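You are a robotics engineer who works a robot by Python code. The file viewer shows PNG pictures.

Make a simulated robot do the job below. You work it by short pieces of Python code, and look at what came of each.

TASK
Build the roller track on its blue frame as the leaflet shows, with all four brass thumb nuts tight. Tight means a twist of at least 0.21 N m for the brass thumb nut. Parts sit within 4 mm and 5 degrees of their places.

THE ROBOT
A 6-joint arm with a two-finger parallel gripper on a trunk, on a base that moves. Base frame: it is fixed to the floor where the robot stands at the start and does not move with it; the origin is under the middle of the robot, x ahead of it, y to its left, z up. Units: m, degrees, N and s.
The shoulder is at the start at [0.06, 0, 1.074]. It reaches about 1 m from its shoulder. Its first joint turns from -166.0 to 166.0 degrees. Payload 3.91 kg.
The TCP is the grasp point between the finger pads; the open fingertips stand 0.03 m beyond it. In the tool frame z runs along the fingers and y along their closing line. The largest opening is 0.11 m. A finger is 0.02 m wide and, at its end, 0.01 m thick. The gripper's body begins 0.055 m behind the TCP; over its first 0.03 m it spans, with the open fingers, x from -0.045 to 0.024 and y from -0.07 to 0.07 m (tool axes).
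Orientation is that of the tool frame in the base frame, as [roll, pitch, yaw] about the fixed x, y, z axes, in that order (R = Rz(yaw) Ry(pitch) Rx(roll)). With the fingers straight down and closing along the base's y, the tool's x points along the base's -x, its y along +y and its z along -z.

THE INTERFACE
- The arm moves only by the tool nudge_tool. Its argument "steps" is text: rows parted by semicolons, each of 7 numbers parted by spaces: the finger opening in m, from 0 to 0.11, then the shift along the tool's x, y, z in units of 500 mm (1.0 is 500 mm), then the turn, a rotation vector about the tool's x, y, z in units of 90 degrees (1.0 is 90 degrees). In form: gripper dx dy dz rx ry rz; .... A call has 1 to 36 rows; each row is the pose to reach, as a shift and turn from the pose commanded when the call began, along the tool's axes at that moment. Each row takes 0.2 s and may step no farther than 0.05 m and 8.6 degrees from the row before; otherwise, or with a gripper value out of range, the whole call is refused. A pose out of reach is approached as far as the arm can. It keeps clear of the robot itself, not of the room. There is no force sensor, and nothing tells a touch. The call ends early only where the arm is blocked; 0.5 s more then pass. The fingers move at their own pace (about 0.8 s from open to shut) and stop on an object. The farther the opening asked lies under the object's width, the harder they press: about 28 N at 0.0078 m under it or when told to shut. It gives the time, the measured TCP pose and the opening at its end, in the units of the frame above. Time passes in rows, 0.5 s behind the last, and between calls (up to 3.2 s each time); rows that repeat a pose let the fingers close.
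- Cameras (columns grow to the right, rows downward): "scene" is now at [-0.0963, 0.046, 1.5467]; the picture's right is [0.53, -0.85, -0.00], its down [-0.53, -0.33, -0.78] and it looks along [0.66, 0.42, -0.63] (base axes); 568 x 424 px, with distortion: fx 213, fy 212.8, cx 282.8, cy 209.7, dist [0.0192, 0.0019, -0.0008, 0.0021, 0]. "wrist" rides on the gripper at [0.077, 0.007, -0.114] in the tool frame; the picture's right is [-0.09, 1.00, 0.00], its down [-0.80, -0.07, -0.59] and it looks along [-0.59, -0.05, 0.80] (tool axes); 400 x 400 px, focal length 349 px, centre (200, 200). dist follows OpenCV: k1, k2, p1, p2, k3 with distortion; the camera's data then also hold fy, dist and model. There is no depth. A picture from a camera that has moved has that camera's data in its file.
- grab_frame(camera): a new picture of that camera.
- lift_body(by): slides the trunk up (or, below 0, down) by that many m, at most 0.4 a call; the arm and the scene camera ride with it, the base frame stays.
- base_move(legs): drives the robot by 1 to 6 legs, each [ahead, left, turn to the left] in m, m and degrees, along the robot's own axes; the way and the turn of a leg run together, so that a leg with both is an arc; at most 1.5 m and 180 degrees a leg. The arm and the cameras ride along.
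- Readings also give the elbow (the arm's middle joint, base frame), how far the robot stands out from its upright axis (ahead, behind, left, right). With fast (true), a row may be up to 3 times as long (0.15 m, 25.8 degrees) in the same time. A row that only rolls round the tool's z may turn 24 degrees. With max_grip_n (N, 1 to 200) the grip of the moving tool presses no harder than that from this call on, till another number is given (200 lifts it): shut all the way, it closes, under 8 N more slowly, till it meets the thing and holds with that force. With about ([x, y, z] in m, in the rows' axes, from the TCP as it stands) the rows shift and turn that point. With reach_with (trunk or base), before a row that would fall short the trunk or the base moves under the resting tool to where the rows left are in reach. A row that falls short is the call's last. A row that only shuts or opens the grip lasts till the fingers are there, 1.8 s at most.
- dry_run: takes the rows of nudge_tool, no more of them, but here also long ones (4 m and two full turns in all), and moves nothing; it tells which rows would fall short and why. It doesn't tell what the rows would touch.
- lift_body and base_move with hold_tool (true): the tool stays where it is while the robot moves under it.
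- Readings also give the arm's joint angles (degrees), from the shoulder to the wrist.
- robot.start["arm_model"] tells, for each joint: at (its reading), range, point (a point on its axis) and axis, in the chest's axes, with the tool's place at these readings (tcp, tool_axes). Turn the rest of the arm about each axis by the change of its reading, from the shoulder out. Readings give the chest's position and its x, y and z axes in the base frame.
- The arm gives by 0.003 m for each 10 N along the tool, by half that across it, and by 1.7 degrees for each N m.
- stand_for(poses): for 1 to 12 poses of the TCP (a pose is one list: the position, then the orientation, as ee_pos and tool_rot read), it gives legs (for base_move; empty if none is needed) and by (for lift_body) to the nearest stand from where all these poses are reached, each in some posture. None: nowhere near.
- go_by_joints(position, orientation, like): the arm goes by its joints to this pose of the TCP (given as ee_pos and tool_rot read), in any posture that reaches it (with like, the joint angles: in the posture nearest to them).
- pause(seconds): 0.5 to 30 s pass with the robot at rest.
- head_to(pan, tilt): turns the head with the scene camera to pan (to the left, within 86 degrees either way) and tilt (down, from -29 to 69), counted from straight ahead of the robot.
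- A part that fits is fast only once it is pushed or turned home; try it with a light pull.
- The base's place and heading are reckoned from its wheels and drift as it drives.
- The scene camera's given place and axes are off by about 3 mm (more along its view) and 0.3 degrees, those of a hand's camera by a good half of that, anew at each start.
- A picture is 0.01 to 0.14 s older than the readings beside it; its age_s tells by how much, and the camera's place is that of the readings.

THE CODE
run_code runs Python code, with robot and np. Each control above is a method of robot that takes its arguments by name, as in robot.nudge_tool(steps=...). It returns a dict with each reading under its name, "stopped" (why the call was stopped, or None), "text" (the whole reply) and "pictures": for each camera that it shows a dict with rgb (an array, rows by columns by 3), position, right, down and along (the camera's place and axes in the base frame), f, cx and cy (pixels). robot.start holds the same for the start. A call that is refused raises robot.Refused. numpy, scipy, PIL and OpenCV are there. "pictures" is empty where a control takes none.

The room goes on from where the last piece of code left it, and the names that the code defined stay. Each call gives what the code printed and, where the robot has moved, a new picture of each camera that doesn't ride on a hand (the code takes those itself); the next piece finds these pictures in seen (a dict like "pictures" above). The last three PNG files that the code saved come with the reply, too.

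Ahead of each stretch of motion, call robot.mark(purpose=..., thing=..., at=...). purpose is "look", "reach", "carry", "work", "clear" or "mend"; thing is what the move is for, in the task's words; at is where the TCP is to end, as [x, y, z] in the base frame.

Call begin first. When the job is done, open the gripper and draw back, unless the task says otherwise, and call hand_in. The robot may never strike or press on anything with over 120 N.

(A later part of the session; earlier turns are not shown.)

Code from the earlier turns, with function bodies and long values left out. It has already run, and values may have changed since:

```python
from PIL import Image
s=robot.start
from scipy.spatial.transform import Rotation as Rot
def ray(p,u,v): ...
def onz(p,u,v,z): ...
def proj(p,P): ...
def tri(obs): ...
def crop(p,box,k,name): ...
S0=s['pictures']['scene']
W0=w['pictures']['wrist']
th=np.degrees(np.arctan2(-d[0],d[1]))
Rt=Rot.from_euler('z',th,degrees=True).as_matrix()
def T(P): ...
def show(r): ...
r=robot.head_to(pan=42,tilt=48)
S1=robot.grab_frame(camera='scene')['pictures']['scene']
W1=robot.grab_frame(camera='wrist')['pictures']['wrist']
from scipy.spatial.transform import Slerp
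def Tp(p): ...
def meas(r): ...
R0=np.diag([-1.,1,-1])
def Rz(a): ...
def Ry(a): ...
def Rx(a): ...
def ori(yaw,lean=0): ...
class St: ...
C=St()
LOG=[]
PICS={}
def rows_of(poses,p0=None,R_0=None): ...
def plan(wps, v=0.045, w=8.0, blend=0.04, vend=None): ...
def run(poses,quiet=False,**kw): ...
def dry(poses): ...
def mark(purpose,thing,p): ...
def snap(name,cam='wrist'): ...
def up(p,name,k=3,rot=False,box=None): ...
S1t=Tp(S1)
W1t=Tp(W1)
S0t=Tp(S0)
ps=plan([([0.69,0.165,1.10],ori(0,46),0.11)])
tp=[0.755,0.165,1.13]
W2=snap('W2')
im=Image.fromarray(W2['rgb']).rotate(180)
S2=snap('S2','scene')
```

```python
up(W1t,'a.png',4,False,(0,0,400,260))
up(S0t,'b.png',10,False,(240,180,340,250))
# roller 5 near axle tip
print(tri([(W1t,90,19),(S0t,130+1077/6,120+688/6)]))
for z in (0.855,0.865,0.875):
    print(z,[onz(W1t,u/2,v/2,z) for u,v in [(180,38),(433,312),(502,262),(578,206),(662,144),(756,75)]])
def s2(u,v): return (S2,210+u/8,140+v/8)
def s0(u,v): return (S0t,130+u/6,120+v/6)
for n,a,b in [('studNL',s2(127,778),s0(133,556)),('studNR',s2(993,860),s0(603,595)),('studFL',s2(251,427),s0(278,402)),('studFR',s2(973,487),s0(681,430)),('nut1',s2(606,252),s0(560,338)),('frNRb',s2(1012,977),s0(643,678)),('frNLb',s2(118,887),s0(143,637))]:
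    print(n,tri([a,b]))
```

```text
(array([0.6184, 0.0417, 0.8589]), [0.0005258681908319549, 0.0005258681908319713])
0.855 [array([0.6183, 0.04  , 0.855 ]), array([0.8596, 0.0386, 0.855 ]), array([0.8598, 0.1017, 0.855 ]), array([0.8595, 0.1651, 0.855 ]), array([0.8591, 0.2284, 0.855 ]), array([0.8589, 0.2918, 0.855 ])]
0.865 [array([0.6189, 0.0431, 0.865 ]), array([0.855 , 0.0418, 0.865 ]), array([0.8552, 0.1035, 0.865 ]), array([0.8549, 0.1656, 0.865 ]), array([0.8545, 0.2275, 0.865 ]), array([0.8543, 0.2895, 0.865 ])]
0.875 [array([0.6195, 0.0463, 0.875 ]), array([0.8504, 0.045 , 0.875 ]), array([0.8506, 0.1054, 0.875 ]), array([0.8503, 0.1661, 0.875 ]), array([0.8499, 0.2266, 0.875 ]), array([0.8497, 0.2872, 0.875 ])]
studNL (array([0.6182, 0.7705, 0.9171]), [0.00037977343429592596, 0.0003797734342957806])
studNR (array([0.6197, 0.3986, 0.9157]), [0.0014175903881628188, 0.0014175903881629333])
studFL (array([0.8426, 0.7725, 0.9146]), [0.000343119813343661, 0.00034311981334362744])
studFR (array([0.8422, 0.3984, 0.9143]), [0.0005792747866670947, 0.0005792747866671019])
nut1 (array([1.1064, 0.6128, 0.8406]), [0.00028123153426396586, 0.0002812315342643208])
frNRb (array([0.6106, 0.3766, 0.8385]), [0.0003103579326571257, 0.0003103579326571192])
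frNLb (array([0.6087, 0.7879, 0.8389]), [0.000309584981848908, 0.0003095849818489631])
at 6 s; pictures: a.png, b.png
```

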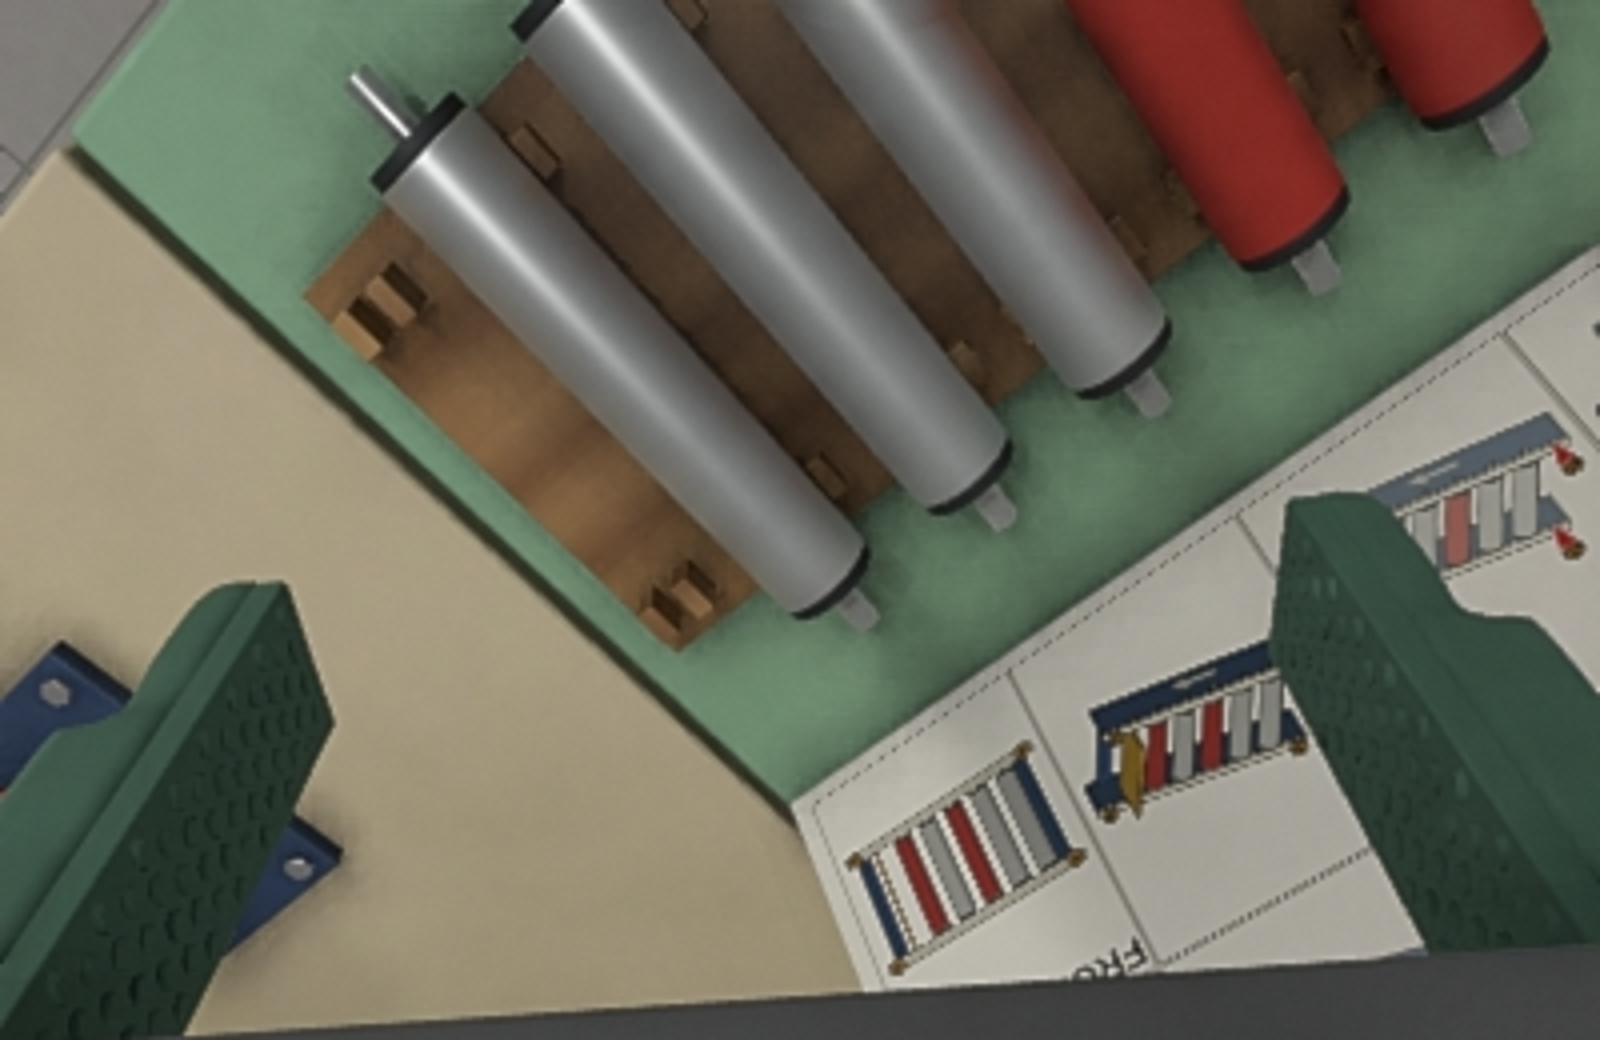

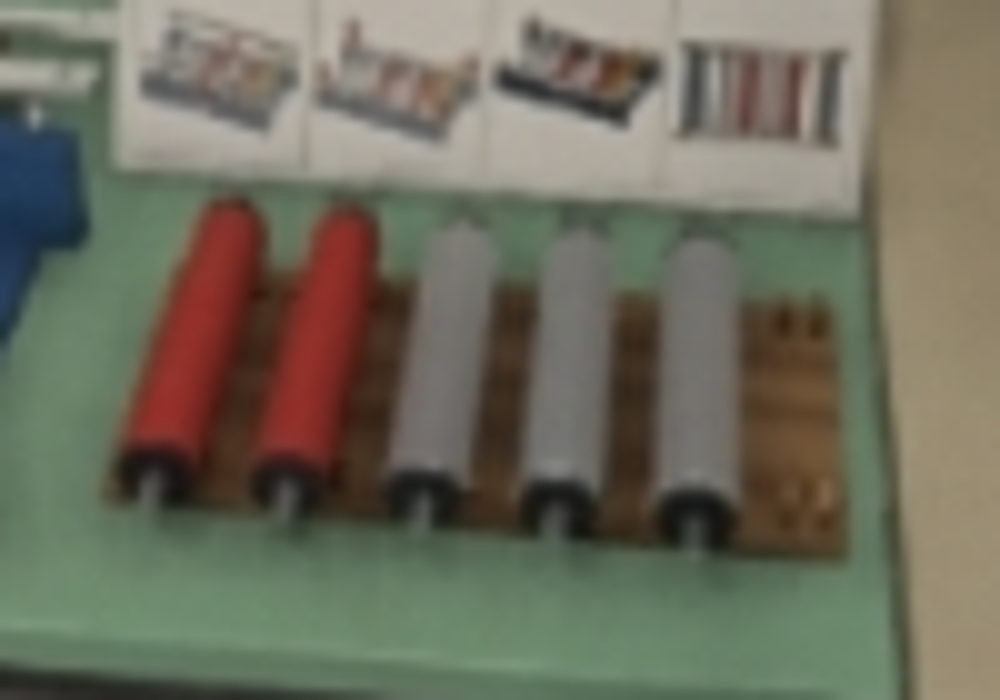

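```python
mark('reach','grey roller',[0.738,0.042,0.88])
run(plan([([0.655,0.075,1.08],ori(0),0.085)]))
W3=snap('W3');up(W3,'a.png',4,False,(0,0,400,260))
```

```text
t 8.7 stop None cmd [0.655 0.075 1.08 ] err mm [ 0.3294 -1.2424 -0.6   ] deg [-0.3   0.2   0.23] w 0.0851 J [-0.5, 25.4, 0.0, 89.7, -0.3, 64.9, -34.8] chz 1.0729
at 9 s; pictures: scene, a.png
```

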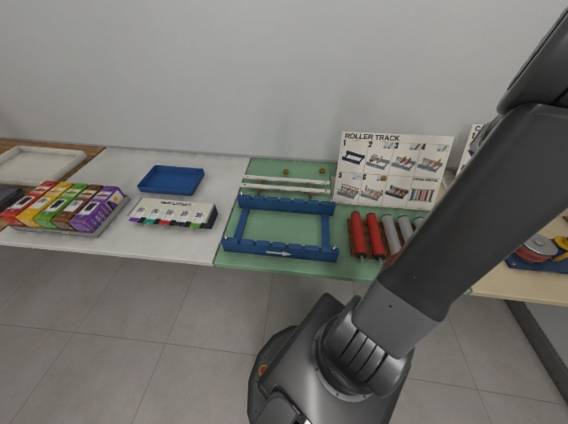

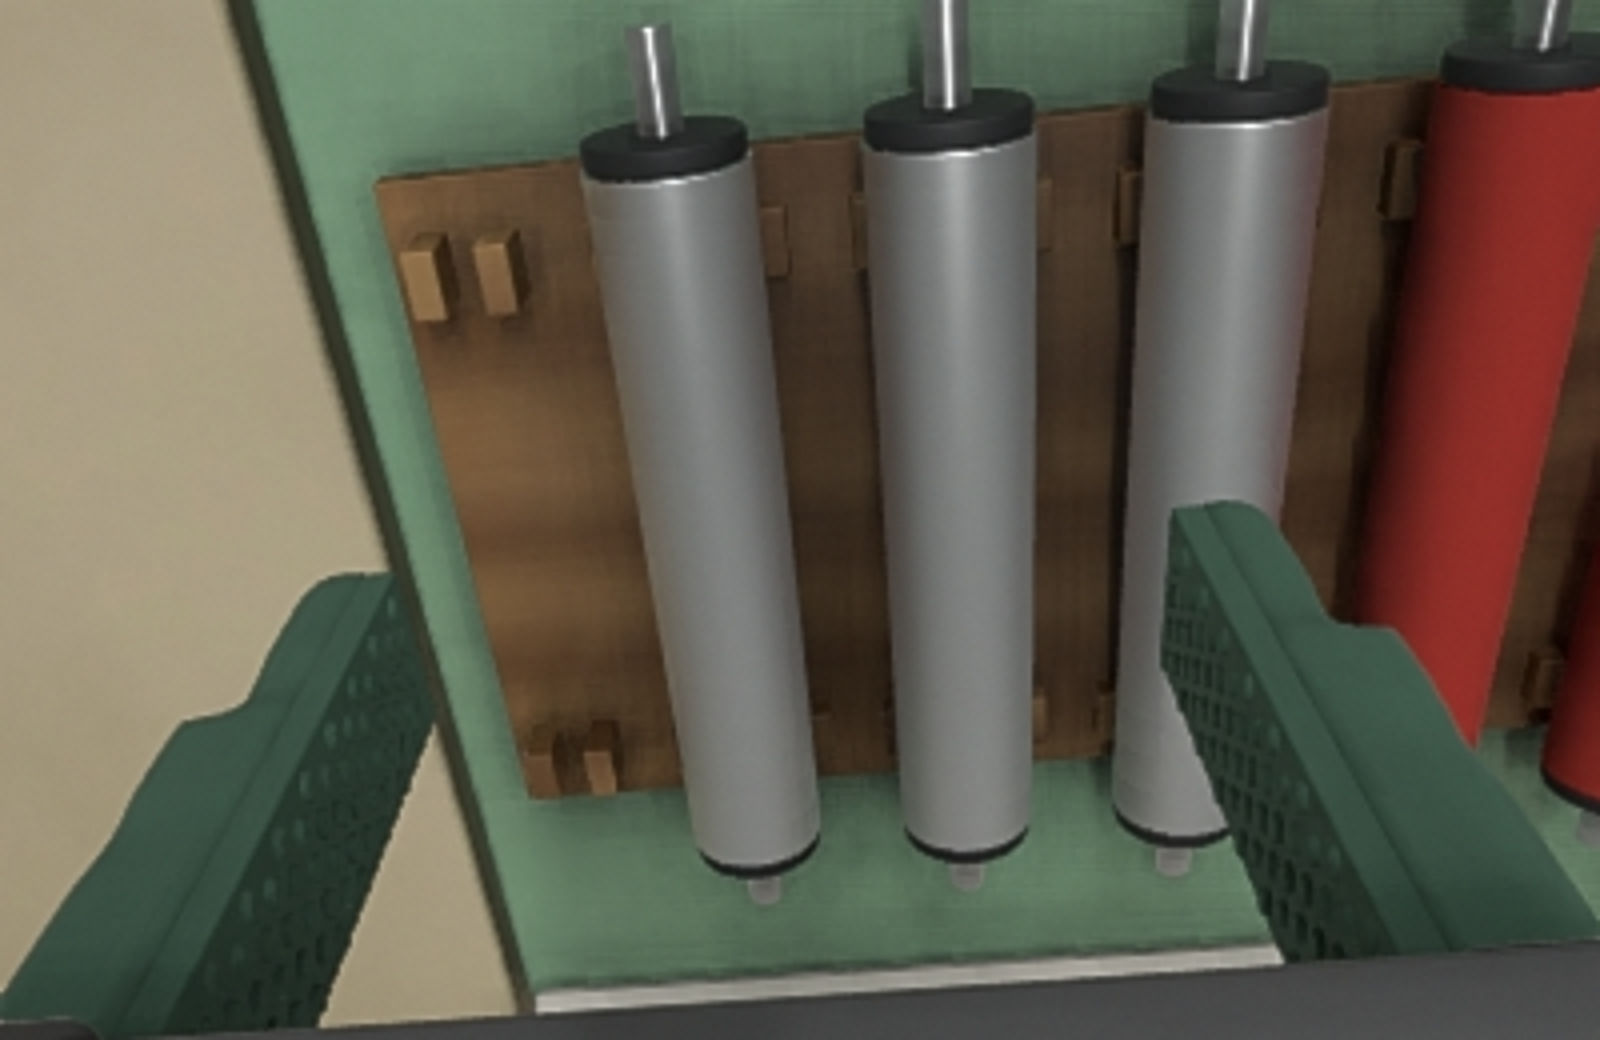

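```python
def cam_in_tool(p,pos,R):
    M=np.array([p['right'],p['down'],p['along']]).T
    return R.T@(p['position']-pos),R.T@M
for nm,l in (('W2',LOG[0]),('W3',LOG[1])):
    a=cam_in_tool(PICS[nm],l[2],l[3]);b=cam_in_tool(PICS[nm],l[0],l[1]);print(nm,'meas',a[0],Rot.from_matrix(a[1]).as_euler('xyz',degrees=True),'cmd',b[0],Rot.from_matrix(b[1]).as_euler('xyz',degrees=True))
a=cam_in_tool(Tp(W0),*meas(s));print(a[0],Rot.from_matrix(a[1]).as_euler('xyz',degrees=True))
print(C.r['text'])
AM=s['arm_model']
def fk(q,chp,chR):
    R=np.eye(3);t=np.zeros(3)
    for i in range(7):
        ax=np.array(AM['axis'][i]);
        if np.linalg.norm(ax)<.5: continue
        ax=ax/np.linalg.norm(ax);pt=np.array(AM['point'][i]);Ri=Rot.from_rotvec(ax*np.radians(q[i]-AM['at'][i])).as_matrix()
        t=t+R@(pt-Ri@pt);R=R@Ri
    return chp+chR@(R@np.array(AM['tcp'])+t), chR@R@np.array(AM['tool_axes']).T
chp=np.array(C.r['chest position']);chR=np.array(C.r['chest axes']).T
for l in LOG:
    p,R=fk(l[4],chp,chR);print((Rt.T@p-l[0])*1000,Rot.from_matrix(Rt.T@R@l[1].T).as_rotvec(degrees=True))
print(tri([(W1t,356/4,78/4),(W3,648/4,28/4)]),tri([(W1t,866/4,620/4),(W3,765/4,893/4)]))
```

```text
W2 meas [ 0.0776  0.0056 -0.1145] [-36.4535   0.1373  94.9238] cmd [ 0.0775  0.0066 -0.1143] [-36.3782  -0.1541  94.9004]
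W3 meas [ 0.0763  0.0053 -0.1137] [-36.5477   0.1554  95.0326] cmd [ 0.0756  0.0044 -0.1133] [-36.3748  -0.161   94.8038]
[ 0.0764  0.0072 -0.1144] [-36.4573  -0.0234  95.0489]
t: 8.7
ee_pos: [0.5593, 0.3494, 1.0794]
tool_rot: [-179.7, -0.2, -154.2]
gripper_width: 0.0851
joint angles: [-0.5, 25.4, 0.0, 89.7, -0.3, 64.9, -34.8]
elbow: [0.2683, 0.4639, 1.4826]
joints allow a turn about the tool's z of: [200.0, -130.0]
trunk travel left (down, up): [-0.489, 0.051]
robot x, y, heading: [0.0717, 0.4957, -9.7]
stands out: [0.558, 0.28, 0.28, 0.28]
chest position: [0.0729, 0.4956, 1.0729]
chest axes: [[0.9858, -0.1678, -0.0009], [0.1678, 0.9858, 0.0001], [0.0009, -0.0002, 1.0]]
head pan, tilt: [42.0, 48.0]
[-0.3933 -0.4788  0.447 ] [-0.1897  0.0214 -0.0449]
[ 0.4071 -1.1448  0.1412] [-0.2165  0.1469  0.1954]
(array([0.6187, 0.0439, 0.8711]), [0.00020792583454824377, 0.0002079258345481709]) (array([0.8514, 0.0447, 0.8695]), [0.00041324148525866226, 0.0004132414852586568])
at 9 s; pictures: none, as the robot has not moved
```

```python
CT=np.array([0.0768,0.0062,-0.1142]);CR=Rot.from_euler('xyz',[-36.47,0.05,95.0],degrees=True).as_matrix()
camtool=dict(position=CT,right=CR[:,0],down=CR[:,1],along=CR[:,2],f=348.8,cx=200.,cy=200.)
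def onx(p,u,v,x):
    o,d=ray(p,u,v); return o+d*(x-o[0])/d[0]
def ony(p,u,v,y):
    o,d=ray(p,u,v); return o+d*(y-o[1])/d[1]
for u,v in [(1172,508),(1255,503),(1338,622),(1395,628),(1520,800),(1598,915),(1400,945),(392,573),(325,578),(245,705),(185,722),(100,870),(135,1030)]:
    print(u,v,onx(camtool,u/4,v/4,0.01)*1000)
for u,v in [(1172,508),(1162,665)]: print(ony(camtool,u/4,v/4,0.0425)*1000)
for u,v in [(586,190),(753,170),(697,840),(819,830),(866,160),(1036,145),(905,815),(1030,805),(1147,135),(1328,115),(1115,800),(1438,100),(660,128),(948,100),(1243,72),(1543,42),(967,880),(1173,868),(1595,838)]:
    print(u,v,onz(W3,u/4,v/4,0.870))
```

```text
1172 508 [10.     40.4043 24.2879]
1255 503 [10.     49.0613 23.8844]
1338 622 [10.     49.8363 -1.9758]
1395 628 [10.     54.3456 -3.7837]
1520 800 [ 10.      54.738  -29.9405]
1598 915 [ 10.      54.5829 -43.0041]
1400 945 [ 10.      40.8647 -44.675 ]
392 573 [ 10.    -44.459  23.743]
325 578 [ 10.     -51.9961  23.8392]
245 705 [ 10.     -52.5773  -1.9798]
185 722 [ 10.     -57.6182  -4.251 ]
100 870 [ 10.     -56.7186 -26.2797]
135 1030 [ 10.     -46.3979 -45.0634]
[ 5.9071 42.5    32.7733]
[-14.2561  42.5     31.7898]
586 190 [0.6484 0.0259 0.87  ]
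753 170 [0.6474 0.0626 0.87  ]
697 840 [0.8287 0.0271 0.87  ]
819 830 [0.8279 0.0632 0.87  ]
866 160 [0.6474 0.087  0.87  ]
1036 145 [0.6475 0.1234 0.87  ]
905 815 [0.8245 0.0884 0.87  ]
1030 805 [0.8238 0.1245 0.87  ]
1147 135 [0.6475 0.1469 0.87  ]
1328 115 [0.6467 0.1847 0.87  ]
1115 800 [0.824  0.1488 0.87  ]
1438 100 [0.6457 0.2073 0.87  ]
660 128 [0.6375 0.0437 0.87  ]
948 100 [0.6372 0.1048 0.87  ]
1243 72 [0.637 0.166 0.87 ]
1543 42 [0.6365 0.2267 0.87  ]
967 880 [0.8505 0.106  0.87  ]
1173 868 [0.8508 0.1673 0.87  ]
1595 838 [0.8495 0.2896 0.87  ]
at 9 s; pictures: none, as the robot has not moved
```

```python
CTt=CT+np.array([0,0.002,0]);CRt=CR.copy()
CH=[(np.array(x['chest position']),np.array(x['chest axes']).T) for x in (r,C.r)]
def chest():
    ps=np.array([c[0] for c in CH]);z=ps[np.abs(ps[:,2]-ps[-1,2])<0.002,2].mean()
    return np.r_[ps[:,:2].mean(0),z],Rot.from_matrix(np.array([c[1] for c in CH])).mean().as_matrix()
def recam(p):
    tp,tR=p['tool'];p['position']=tp+tR@CTt;M=tR@CRt;p['right'],p['down'],p['along']=M[:,0],M[:,1],M[:,2];return p
def toolest(p,l):
    chp,chR=chest();fp,fR=fk(l[4],chp,chR);fp=Rt.T@fp;fR=Rt.T@fR
    M=np.array([p['right'],p['down'],p['along']]).T;cR=Rot.from_matrix(M@CR.T).as_matrix()
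    R=Rot.from_matrix(np.array([l[3],fR,cR])).mean().as_matrix()
    cp=p['position']-R@CT
    p['raw']=dict(meas=(l[2],l[3]),fk=(fp,fR),cam=(cp,cR))
    return (l[2]+fp+cp)/3,R
def snap(name,cam='wrist',quiet=False):
    p=Tp(robot.grab_frame(camera=cam)['pictures'][cam]);p['cmd']=(C.p.copy(),C.R.copy());p['w']=C.r['gripper_width'];PICS[name]=p
    if cam=='wrist':
        CH.append((np.array(C.r['chest position']),np.array(C.r['chest axes']).T))
        p['tool']=toolest(p,LOG[-1]);recam(p)
        if not quiet: print(name,'tool-cmd mm',(p['tool'][0]-C.p)*1000,'deg',Rot.from_matrix(p['tool'][1]@C.R.T).as_rotvec(degrees=True).round(2),'| parts',[((v[0]-C.p)*1000).round(1) for v in p['raw'].values()])
    return p
for nm,l in (('W2',LOG[0]),('W3',LOG[1])):
    PICS[nm]['tool']=toolest(PICS[nm],l);recam(PICS[nm])
for u,v in [(648,28),(660,128),(765,893),(948,100),(967,880),(1243,72),(1173,868),(1543,42),(1595,838)]:
    print(u,v,onz(W3,u/4,v/4,0.870))
gp=np.array([0.735,0.047,0.883])
mark('reach','grey roller',gp)
run(plan([(gp+[0,0,0.06],ori(0),0.052),(gp,ori(0),0.052,0.025)]))
W4=snap('W4');up(W4,'a.png',3,False,(0,0,400,260))
```

```text
648 28 [0.6182 0.0463 0.87  ]
660 128 [0.637  0.0461 0.87  ]
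765 893 [0.8504 0.0474 0.87  ]
948 100 [0.6367 0.1072 0.87  ]
967 880 [0.8502 0.1085 0.87  ]
1243 72 [0.6365 0.1685 0.87  ]
1173 868 [0.8505 0.1698 0.87  ]
1543 42 [0.636  0.2293 0.87  ]
1595 838 [0.849  0.2922 0.87  ]
t 11.5 stop None cmd [0.735 0.047 0.883] err mm [ 0.4293 -1.1505  0.7   ] deg [0.1  0.1  0.13] w 0.052 J [-2.8, 51.4, 0.0, 84.0, -0.1, 44.6, -32.5] chz 1.0735
W4 tool-cmd mm [-0.0694 -0.8805  0.2743] deg [0.02 0.1  0.14] | parts [array([ 0.4, -1.2,  0.7]), array([-1.3, -0.4,  1.1]), array([ 0.7, -1.1, -0.9])]
at 11 s; pictures: scene, a.png
```

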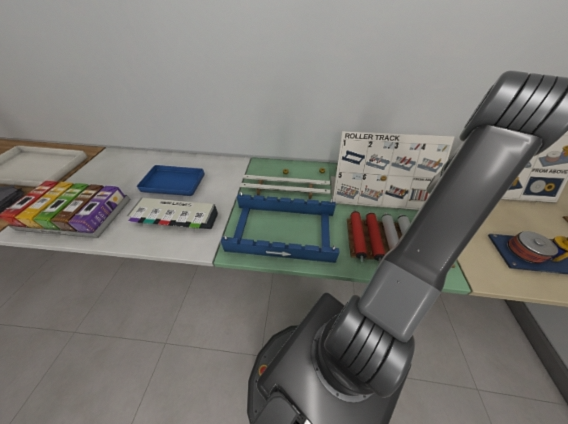

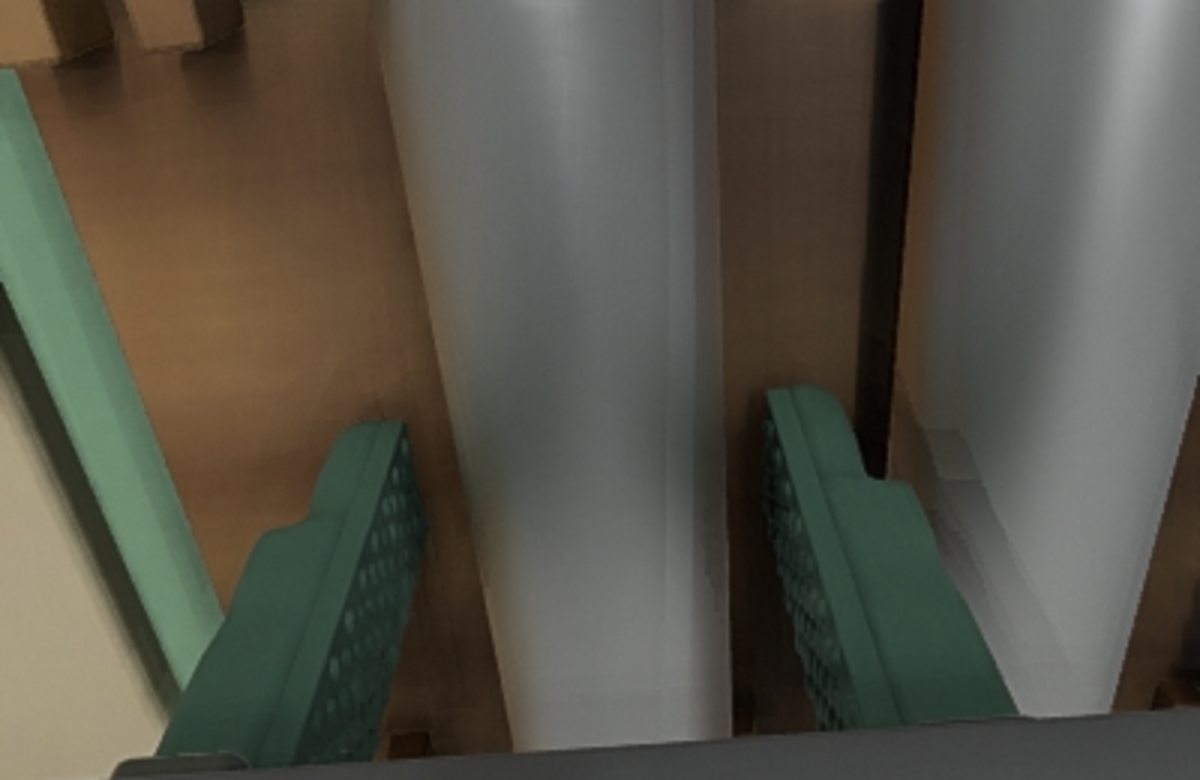

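```python
def grip(g,n=1,**kw): return run([(C.p.copy(),C.R.copy(),g)]*n,**kw)
grip(0.024)
mark('carry','grey roller',[0.731,0.724,0.905])
run(plan([(gp+[0,0,0.05],ori(0),0.024,0.03),([0.725,0.16,1.0],ori(0),0.024),([0.69,0.42,1.10],ori(0),0.024),([0.635,0.60,1.12],ori(0),0.024)],blend=0.08))
W5=snap('W5');up(W5,'a.png',4,False,(0,0,400,260))
```

```text
t 12.2 stop None cmd [0.735 0.047 0.883] err mm [-1.465  -0.2441  0.8   ] deg [0.2  0.2  0.13] w 0.0372 J [-2.9, 51.4, 0.0, 84.1, 0.0, 44.7, -32.5] chz 1.0735
t 16.8 stop None cmd [0.635 0.6   1.12 ] err mm [-0.1151  0.2552  1.9   ] deg [-0.    0.1   0.13] w 0.0366 J [-80.5, 13.7, 0.0, 97.5, 0.1, 68.9, 45.1] chz 1.0731
W5 tool-cmd mm [-0.1228  0.4625  1.1059] deg [-0.01  0.12  0.12] | parts [array([-0.1,  0.3,  1.9]), array([-0.6, -0.2,  0.9]), array([0.4, 1.3, 0.5])]
at 17 s; pictures: scene, a.png
```

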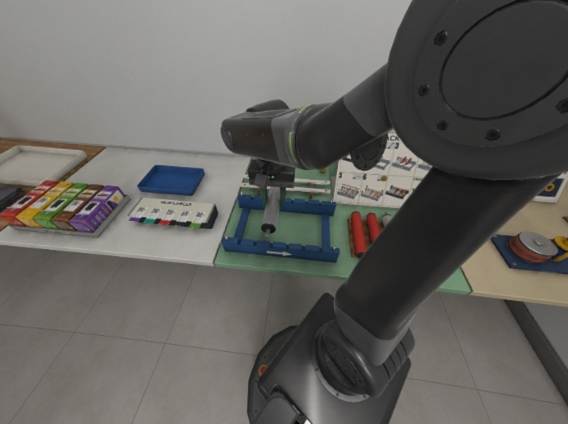

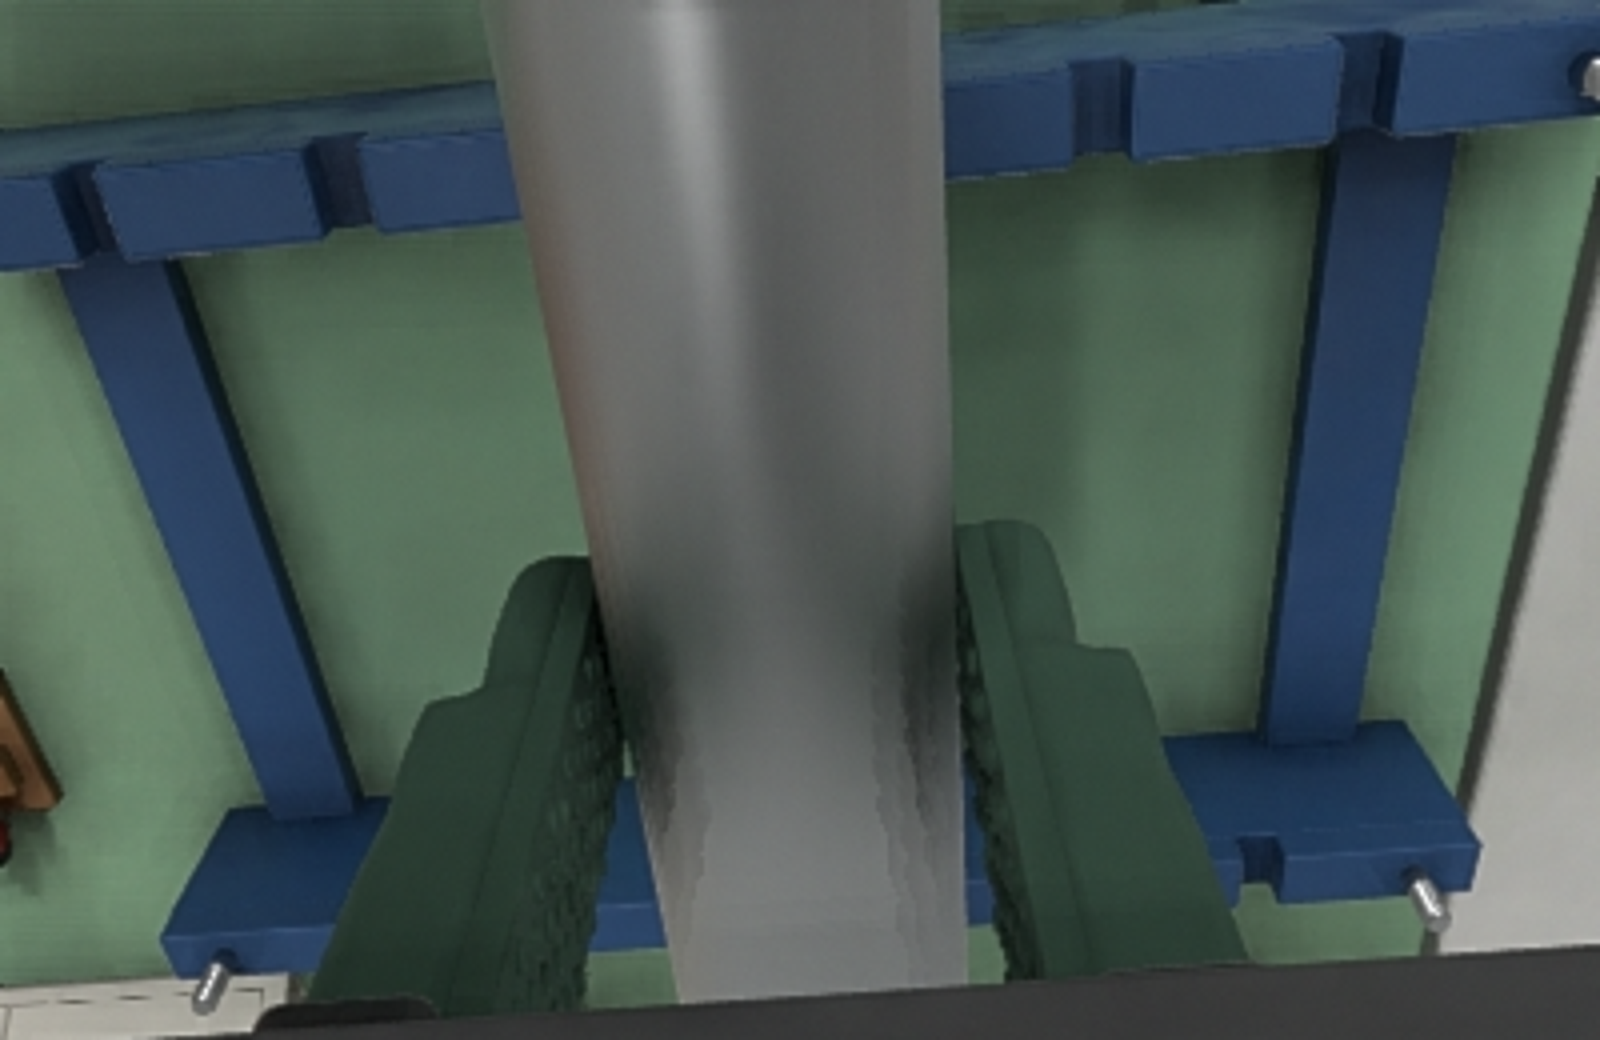

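```python
for u,v in [(1400,36),(1393,133),(1340,40),(1335,140),(1133,63),(1130,158),(1072,68),(1072,167),(360,140),(378,232),(303,148),(326,238),(95,168),(123,260),(50,178),(80,265),(1480,845),(1473,888),(162,938),(178,976),(1283,855),(1283,902),(1240,860),(1240,905)]:
    print(u,v,onz(W5,u/4,v/4,0.903))
run(plan([([0.665,0.715,1.02],ori(0),0.024)]))
W6=snap('W6');up(W6,'a.png',4,False,(0,0,400,260))
```

```text
1400 36 [0.6136 0.731  0.903 ]
1393 133 [0.6326 0.7326 0.903 ]
1340 40 [0.6132 0.7185 0.903 ]
1335 140 [0.6329 0.7202 0.903 ]
1133 63 [0.6139 0.6751 0.903 ]
1130 158 [0.6328 0.6755 0.903 ]
1072 68 [0.6138 0.6622 0.903 ]
1072 167 [0.6336 0.6628 0.903 ]
360 140 [0.6147 0.507  0.903 ]
378 232 [0.634  0.5058 0.903 ]
303 148 [0.6152 0.494  0.903 ]
326 238 [0.6342 0.4937 0.903 ]
95 168 [0.6153 0.4468 0.903 ]
123 260 [0.635  0.4457 0.903 ]
50 178 [0.6165 0.4361 0.903 ]
80 265 [0.6352 0.4354 0.903 ]
1480 845 [0.8366 0.7918 0.903 ]
1473 888 [0.8537 0.7931 0.903 ]
162 938 [0.8392 0.3804 0.903 ]
178 976 [0.8558 0.3797 0.903 ]
1283 855 [0.8354 0.7328 0.903 ]
1283 902 [0.8545 0.735  0.903 ]
1240 860 [0.8363 0.7199 0.903 ]
1240 905 [0.8546 0.7217 0.903 ]
t 18.2 stop None cmd [0.665 0.715 1.02 ] err mm [-0.7757  1.4754  1.    ] deg [-0.    0.1   0.13] w 0.0366 J [-87.8, 32.9, 0.0, 89.6, 0.1, 57.5, 52.4] chz 1.0734
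W6 tool-cmd mm [-0.8665  1.2255  0.1716] deg [-0.05  0.08  0.1 ] | parts [array([-0.8,  1.5,  1. ]), array([-1.3,  0. ,  0.6]), array([-0.5,  2.2, -1.1])]
at 18 s; pictures: scene, a.png
```

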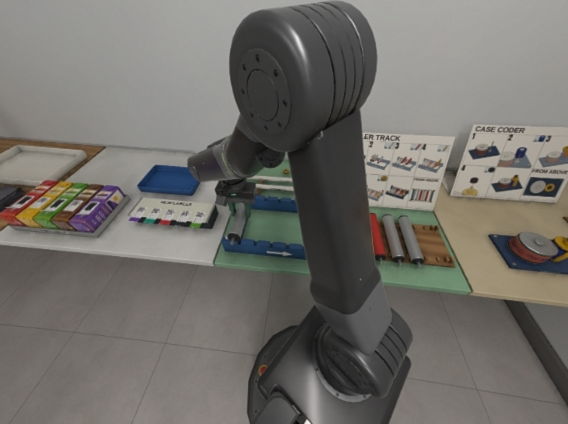

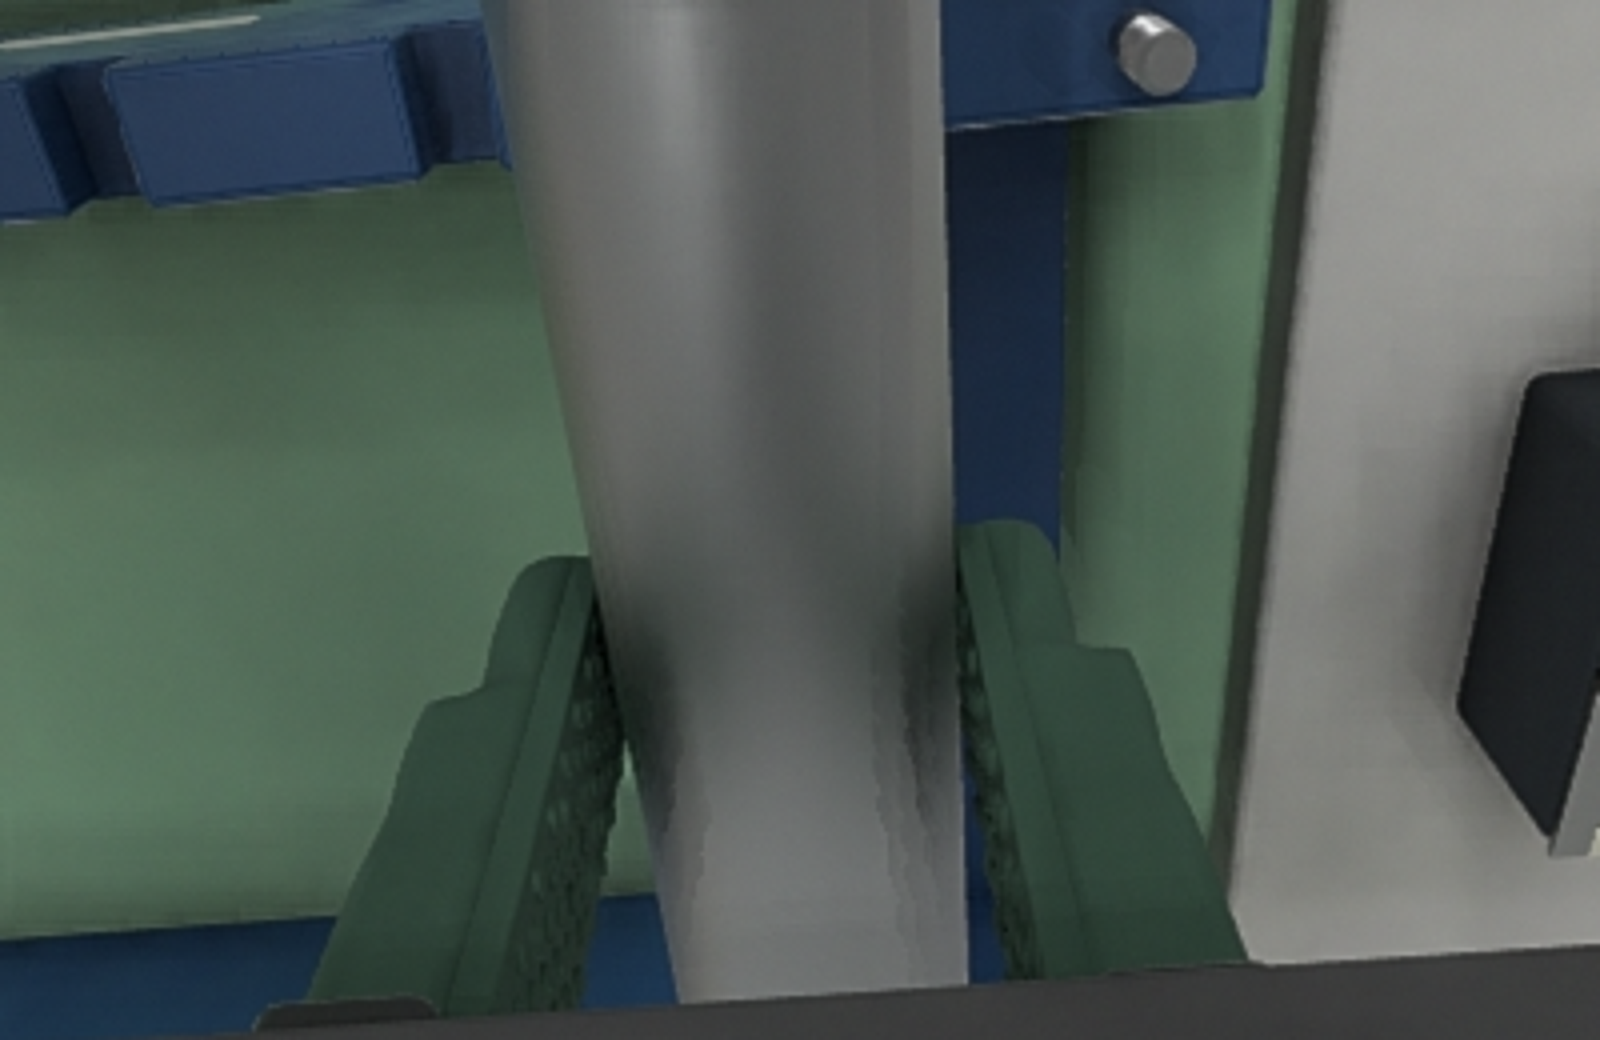

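```python
def q4(p,u,v): return (p,u/4,v/4)
print(tri([q4(W5,1072,68),q4(W6,392,40)]),tri([q4(W5,1072,167),q4(W6,418,181)]),tri([q4(W5,1130,158),q4(W6,503,170)]))
for z in (0.900,0.905):
  print(z)
  for u,v in [(392,40),(418,181),(105,68),(152,207),(20,80),(68,215),(1262,95),(1143,40)]:
    print(u,v,onz(W6,u/4,v/4,z))
def enh(p,name,box,k=8,gain=2.2):
    a=np.clip(p['rgb'].astype(float)*gain,0,255).astype(np.uint8)
    up(dict(rgb=a),name,k,False,box)
enh(W5,'a.png',(230,0,400,60),10);enh(W5,'b.png',(280,190,400,250),12);enh(W6,'c.png',(0,0,140,70),12)
```

```text
(array([0.6138, 0.6621, 0.9038]), [0.00014605015920718308, 0.00014605015920700888]) (array([0.6325, 0.6621, 0.9074]), [8.56378551458036e-06, 8.563785514479179e-06]) (array([0.6323, 0.675 , 0.9058]), [0.00012948437765088238, 0.00012948437765082142])
0.9
392 40 [0.6144 0.6611 0.9   ]
418 181 [0.634 0.66  0.9  ]
105 68 [0.6143 0.617  0.9   ]
152 207 [0.6342 0.617  0.9   ]
20 80 [0.6148 0.6036 0.9   ]
68 215 [0.6342 0.6032 0.9   ]
1262 95 [0.6329 0.791  0.9   ]
1143 40 [0.6239 0.7725 0.9   ]
0.905
392 40 [0.6138 0.6624 0.905 ]
418 181 [0.633  0.6614 0.905 ]
105 68 [0.6138 0.6193 0.905 ]
152 207 [0.6332 0.6192 0.905 ]
20 80 [0.6142 0.6062 0.905 ]
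68 215 [0.6332 0.6058 0.905 ]
1262 95 [0.632  0.7896 0.905 ]
1143 40 [0.6231 0.7715 0.905 ]
at 18 s; pictures: a.png, b.png, c.png
```

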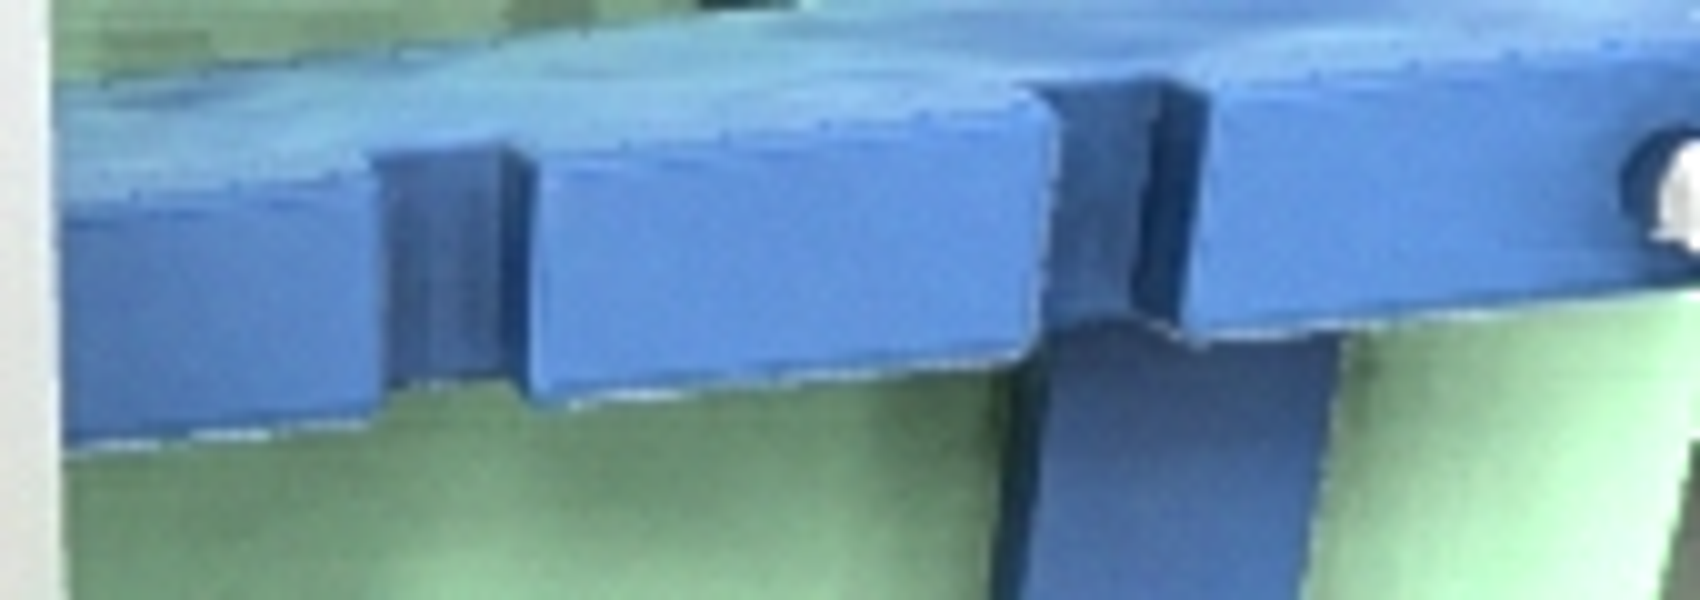

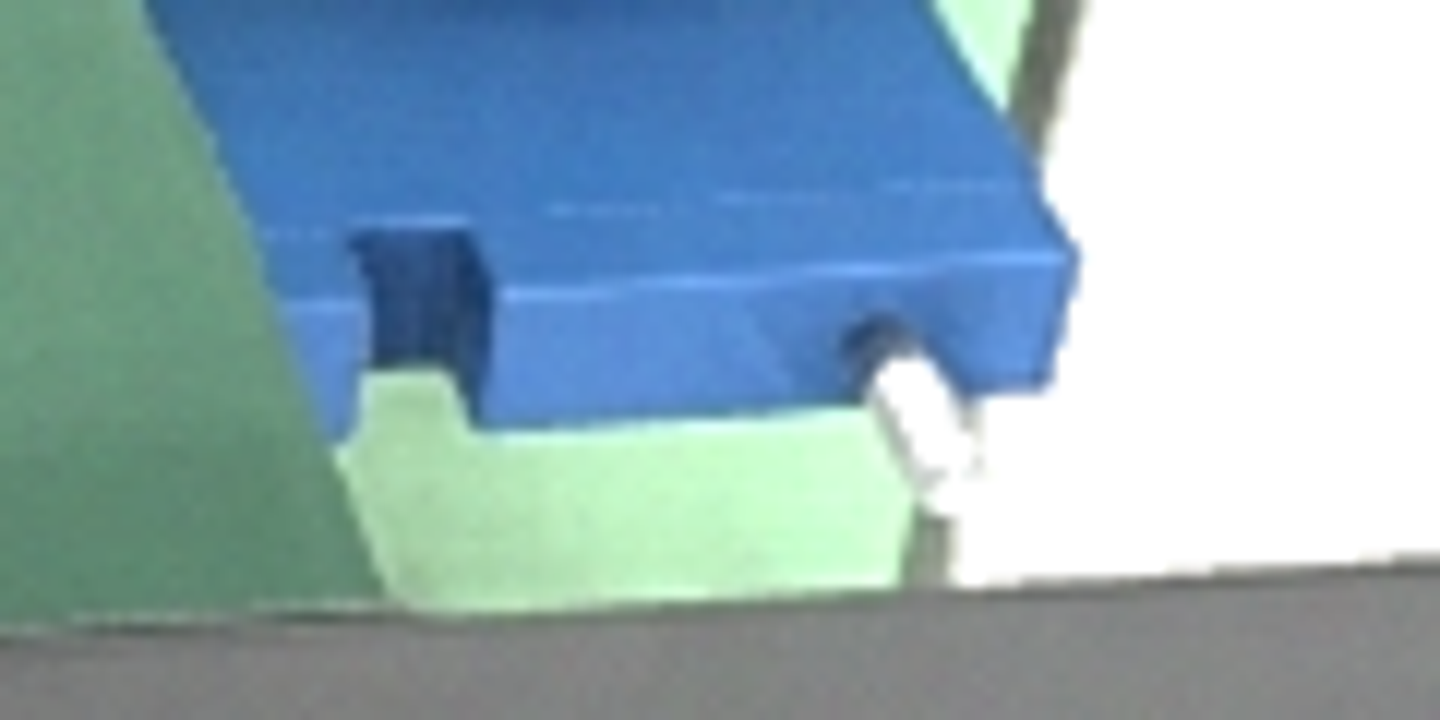

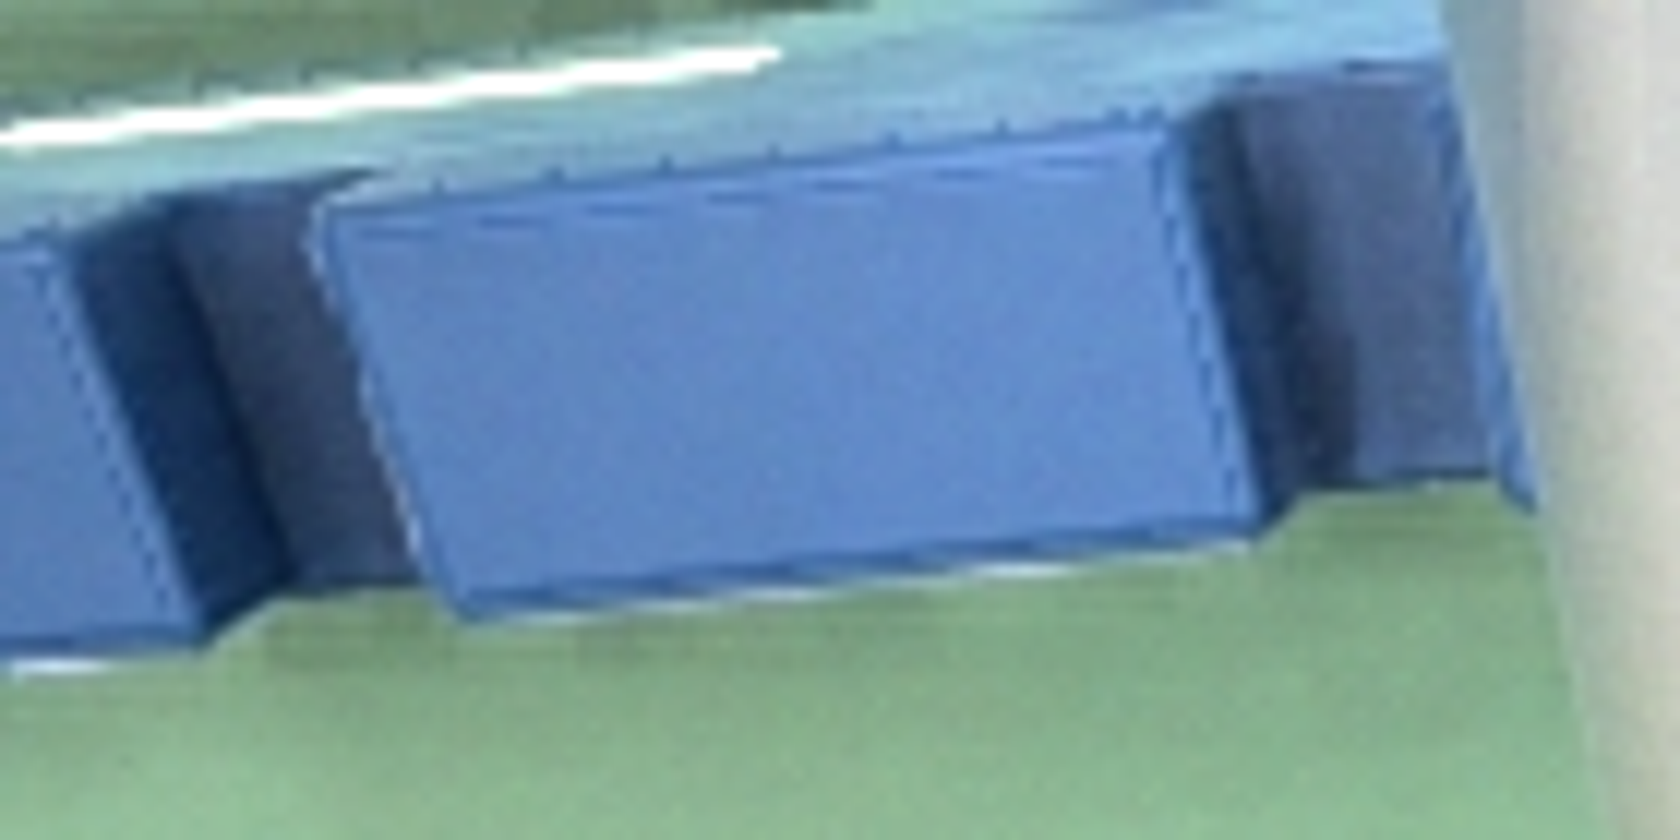

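```python
from scipy.optimize import least_squares
# params: cx,cy,yaw,ztop,a(inner),b(outer),pitch,sw,L,depth
def fpt(x,kind):
    cx,cy,yaw,zt,a,b,pitch,sw,L,dep=x[:10]
    rail,edge,what=kind[:3]
    X=(-1 if rail=='n' else 1)*(a if edge=='i' else b)
    if what in('L','R'): Y=L if what=='L' else -L
    else: Y=(3.5-what)*pitch+kind[3]*sw/2
    z=zt-(dep if len(kind)>4 else 0)
    return np.array([cx,cy,0])+Rz(yaw)@np.array([X,Y,z])
def A(u,v):return (W5,230+u/10,v/10)
def B(u,v):return (W5,280+u/12,190+v/12)
def Cc(u,v):return (W6,u/12,v/12)
obs=[(A(1213,95),('n','o',1,1)),(A(1185,345),('n','i',1,1)),(A(1058,108),('n','o',1,-1)),(A(1037,360),('n','i',1,-1)),(A(540,160),('n','o',2,1)),(A(532,405),('n','i',2,1)),(A(378,175),('n','o',2,-1)),(A(385,420),('n','i',2,-1)),
(q4(W5,360,140),('n','o',5,1)),(q4(W5,378,232),('n','i',5,1)),(q4(W5,303,148),('n','o',5,-1)),(q4(W5,326,238),('n','i',5,-1)),
(B(1080,253),('f','i','L')),(B(1050,390),('f','o','L')),(q4(W5,162,938),('f','i','R')),(q4(W5,178,976),('f','o','R')),(B(495,295),('f','i',1,1)),(B(478,433),('f','o',1,1)),(B(370,300),('f','i',1,-1)),(B(352,443),('f','o',1,-1)),
(B(470,226),('f','i',1,1,'b')),(B(350,232),('f','i',1,-1,'b')),(B(450,370),('f','o',1,1,'b')),
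(Cc(1175,120),('n','o',2,-1)),(Cc(1262,540),('n','i',2,-1)),(Cc(312,205),('n','o',3,1)),(Cc(455,625),('n','i',3,1)),(Cc(62,235),('n','o',3,-1)),(Cc(205,648),('n','i',3,-1)),(q4(W6,1262,96),('n','i','L')),(Cc(280,597),('n','i',3,-1,'b')),(Cc(1300,492),('n','i',2,-1,'b')),(Cc(1500,480),('n','i',2,1,'b'))]
def res(x): return np.concatenate([proj(o[0],fpt(x,k))[0]-o[1:] for o,k in obs])
F=least_squares(res,[0.734,0.586,0.4,0.905,0.101,0.12,0.056,0.013,0.205,0.012],x_scale=[1,1,100,1,1,1,1,1,1,1]);print(F.x,np.abs(F.fun).max(),F.fun.std())
FX=F.x
camtool['position']=CTt
# roller in grip: silhouette edges
for u,v in [(483,10),(680,1000),(938,10),(967,980)]: print(onz(camtool,u/4,v/4,0.013)*1000)
for u,v in [(626,30),(670,25),(640,130),(683,128),(922,10),(968,10)]: print(onz(W3,u/4,v/4,0.87))
up(W3,'a.png',12,False,(135,0,275,55));up(W3,'b.png',12,False,(165,195,305,235))
```

```text
[0.7333 0.5857 0.3087 0.9067 0.1003 0.1193 0.0558 0.0125 0.2038 0.0091] 3.1855792615859855 0.6157695038628613
[ 63.5536 -18.2751  13.    ]
[-46.9504 -17.7888  13.    ]
[60.3806 17.9471 13.    ]
[-46.6584  18.522   13.    ]
[0.6182 0.0417 0.87  ]
[0.618  0.0509 0.87  ]
[0.637  0.0418 0.87  ]
[0.6374 0.0509 0.87  ]
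[0.6196 0.1023 0.87  ]
[0.6204 0.1116 0.87  ]
at 18 s; pictures: a.png, b.png
```

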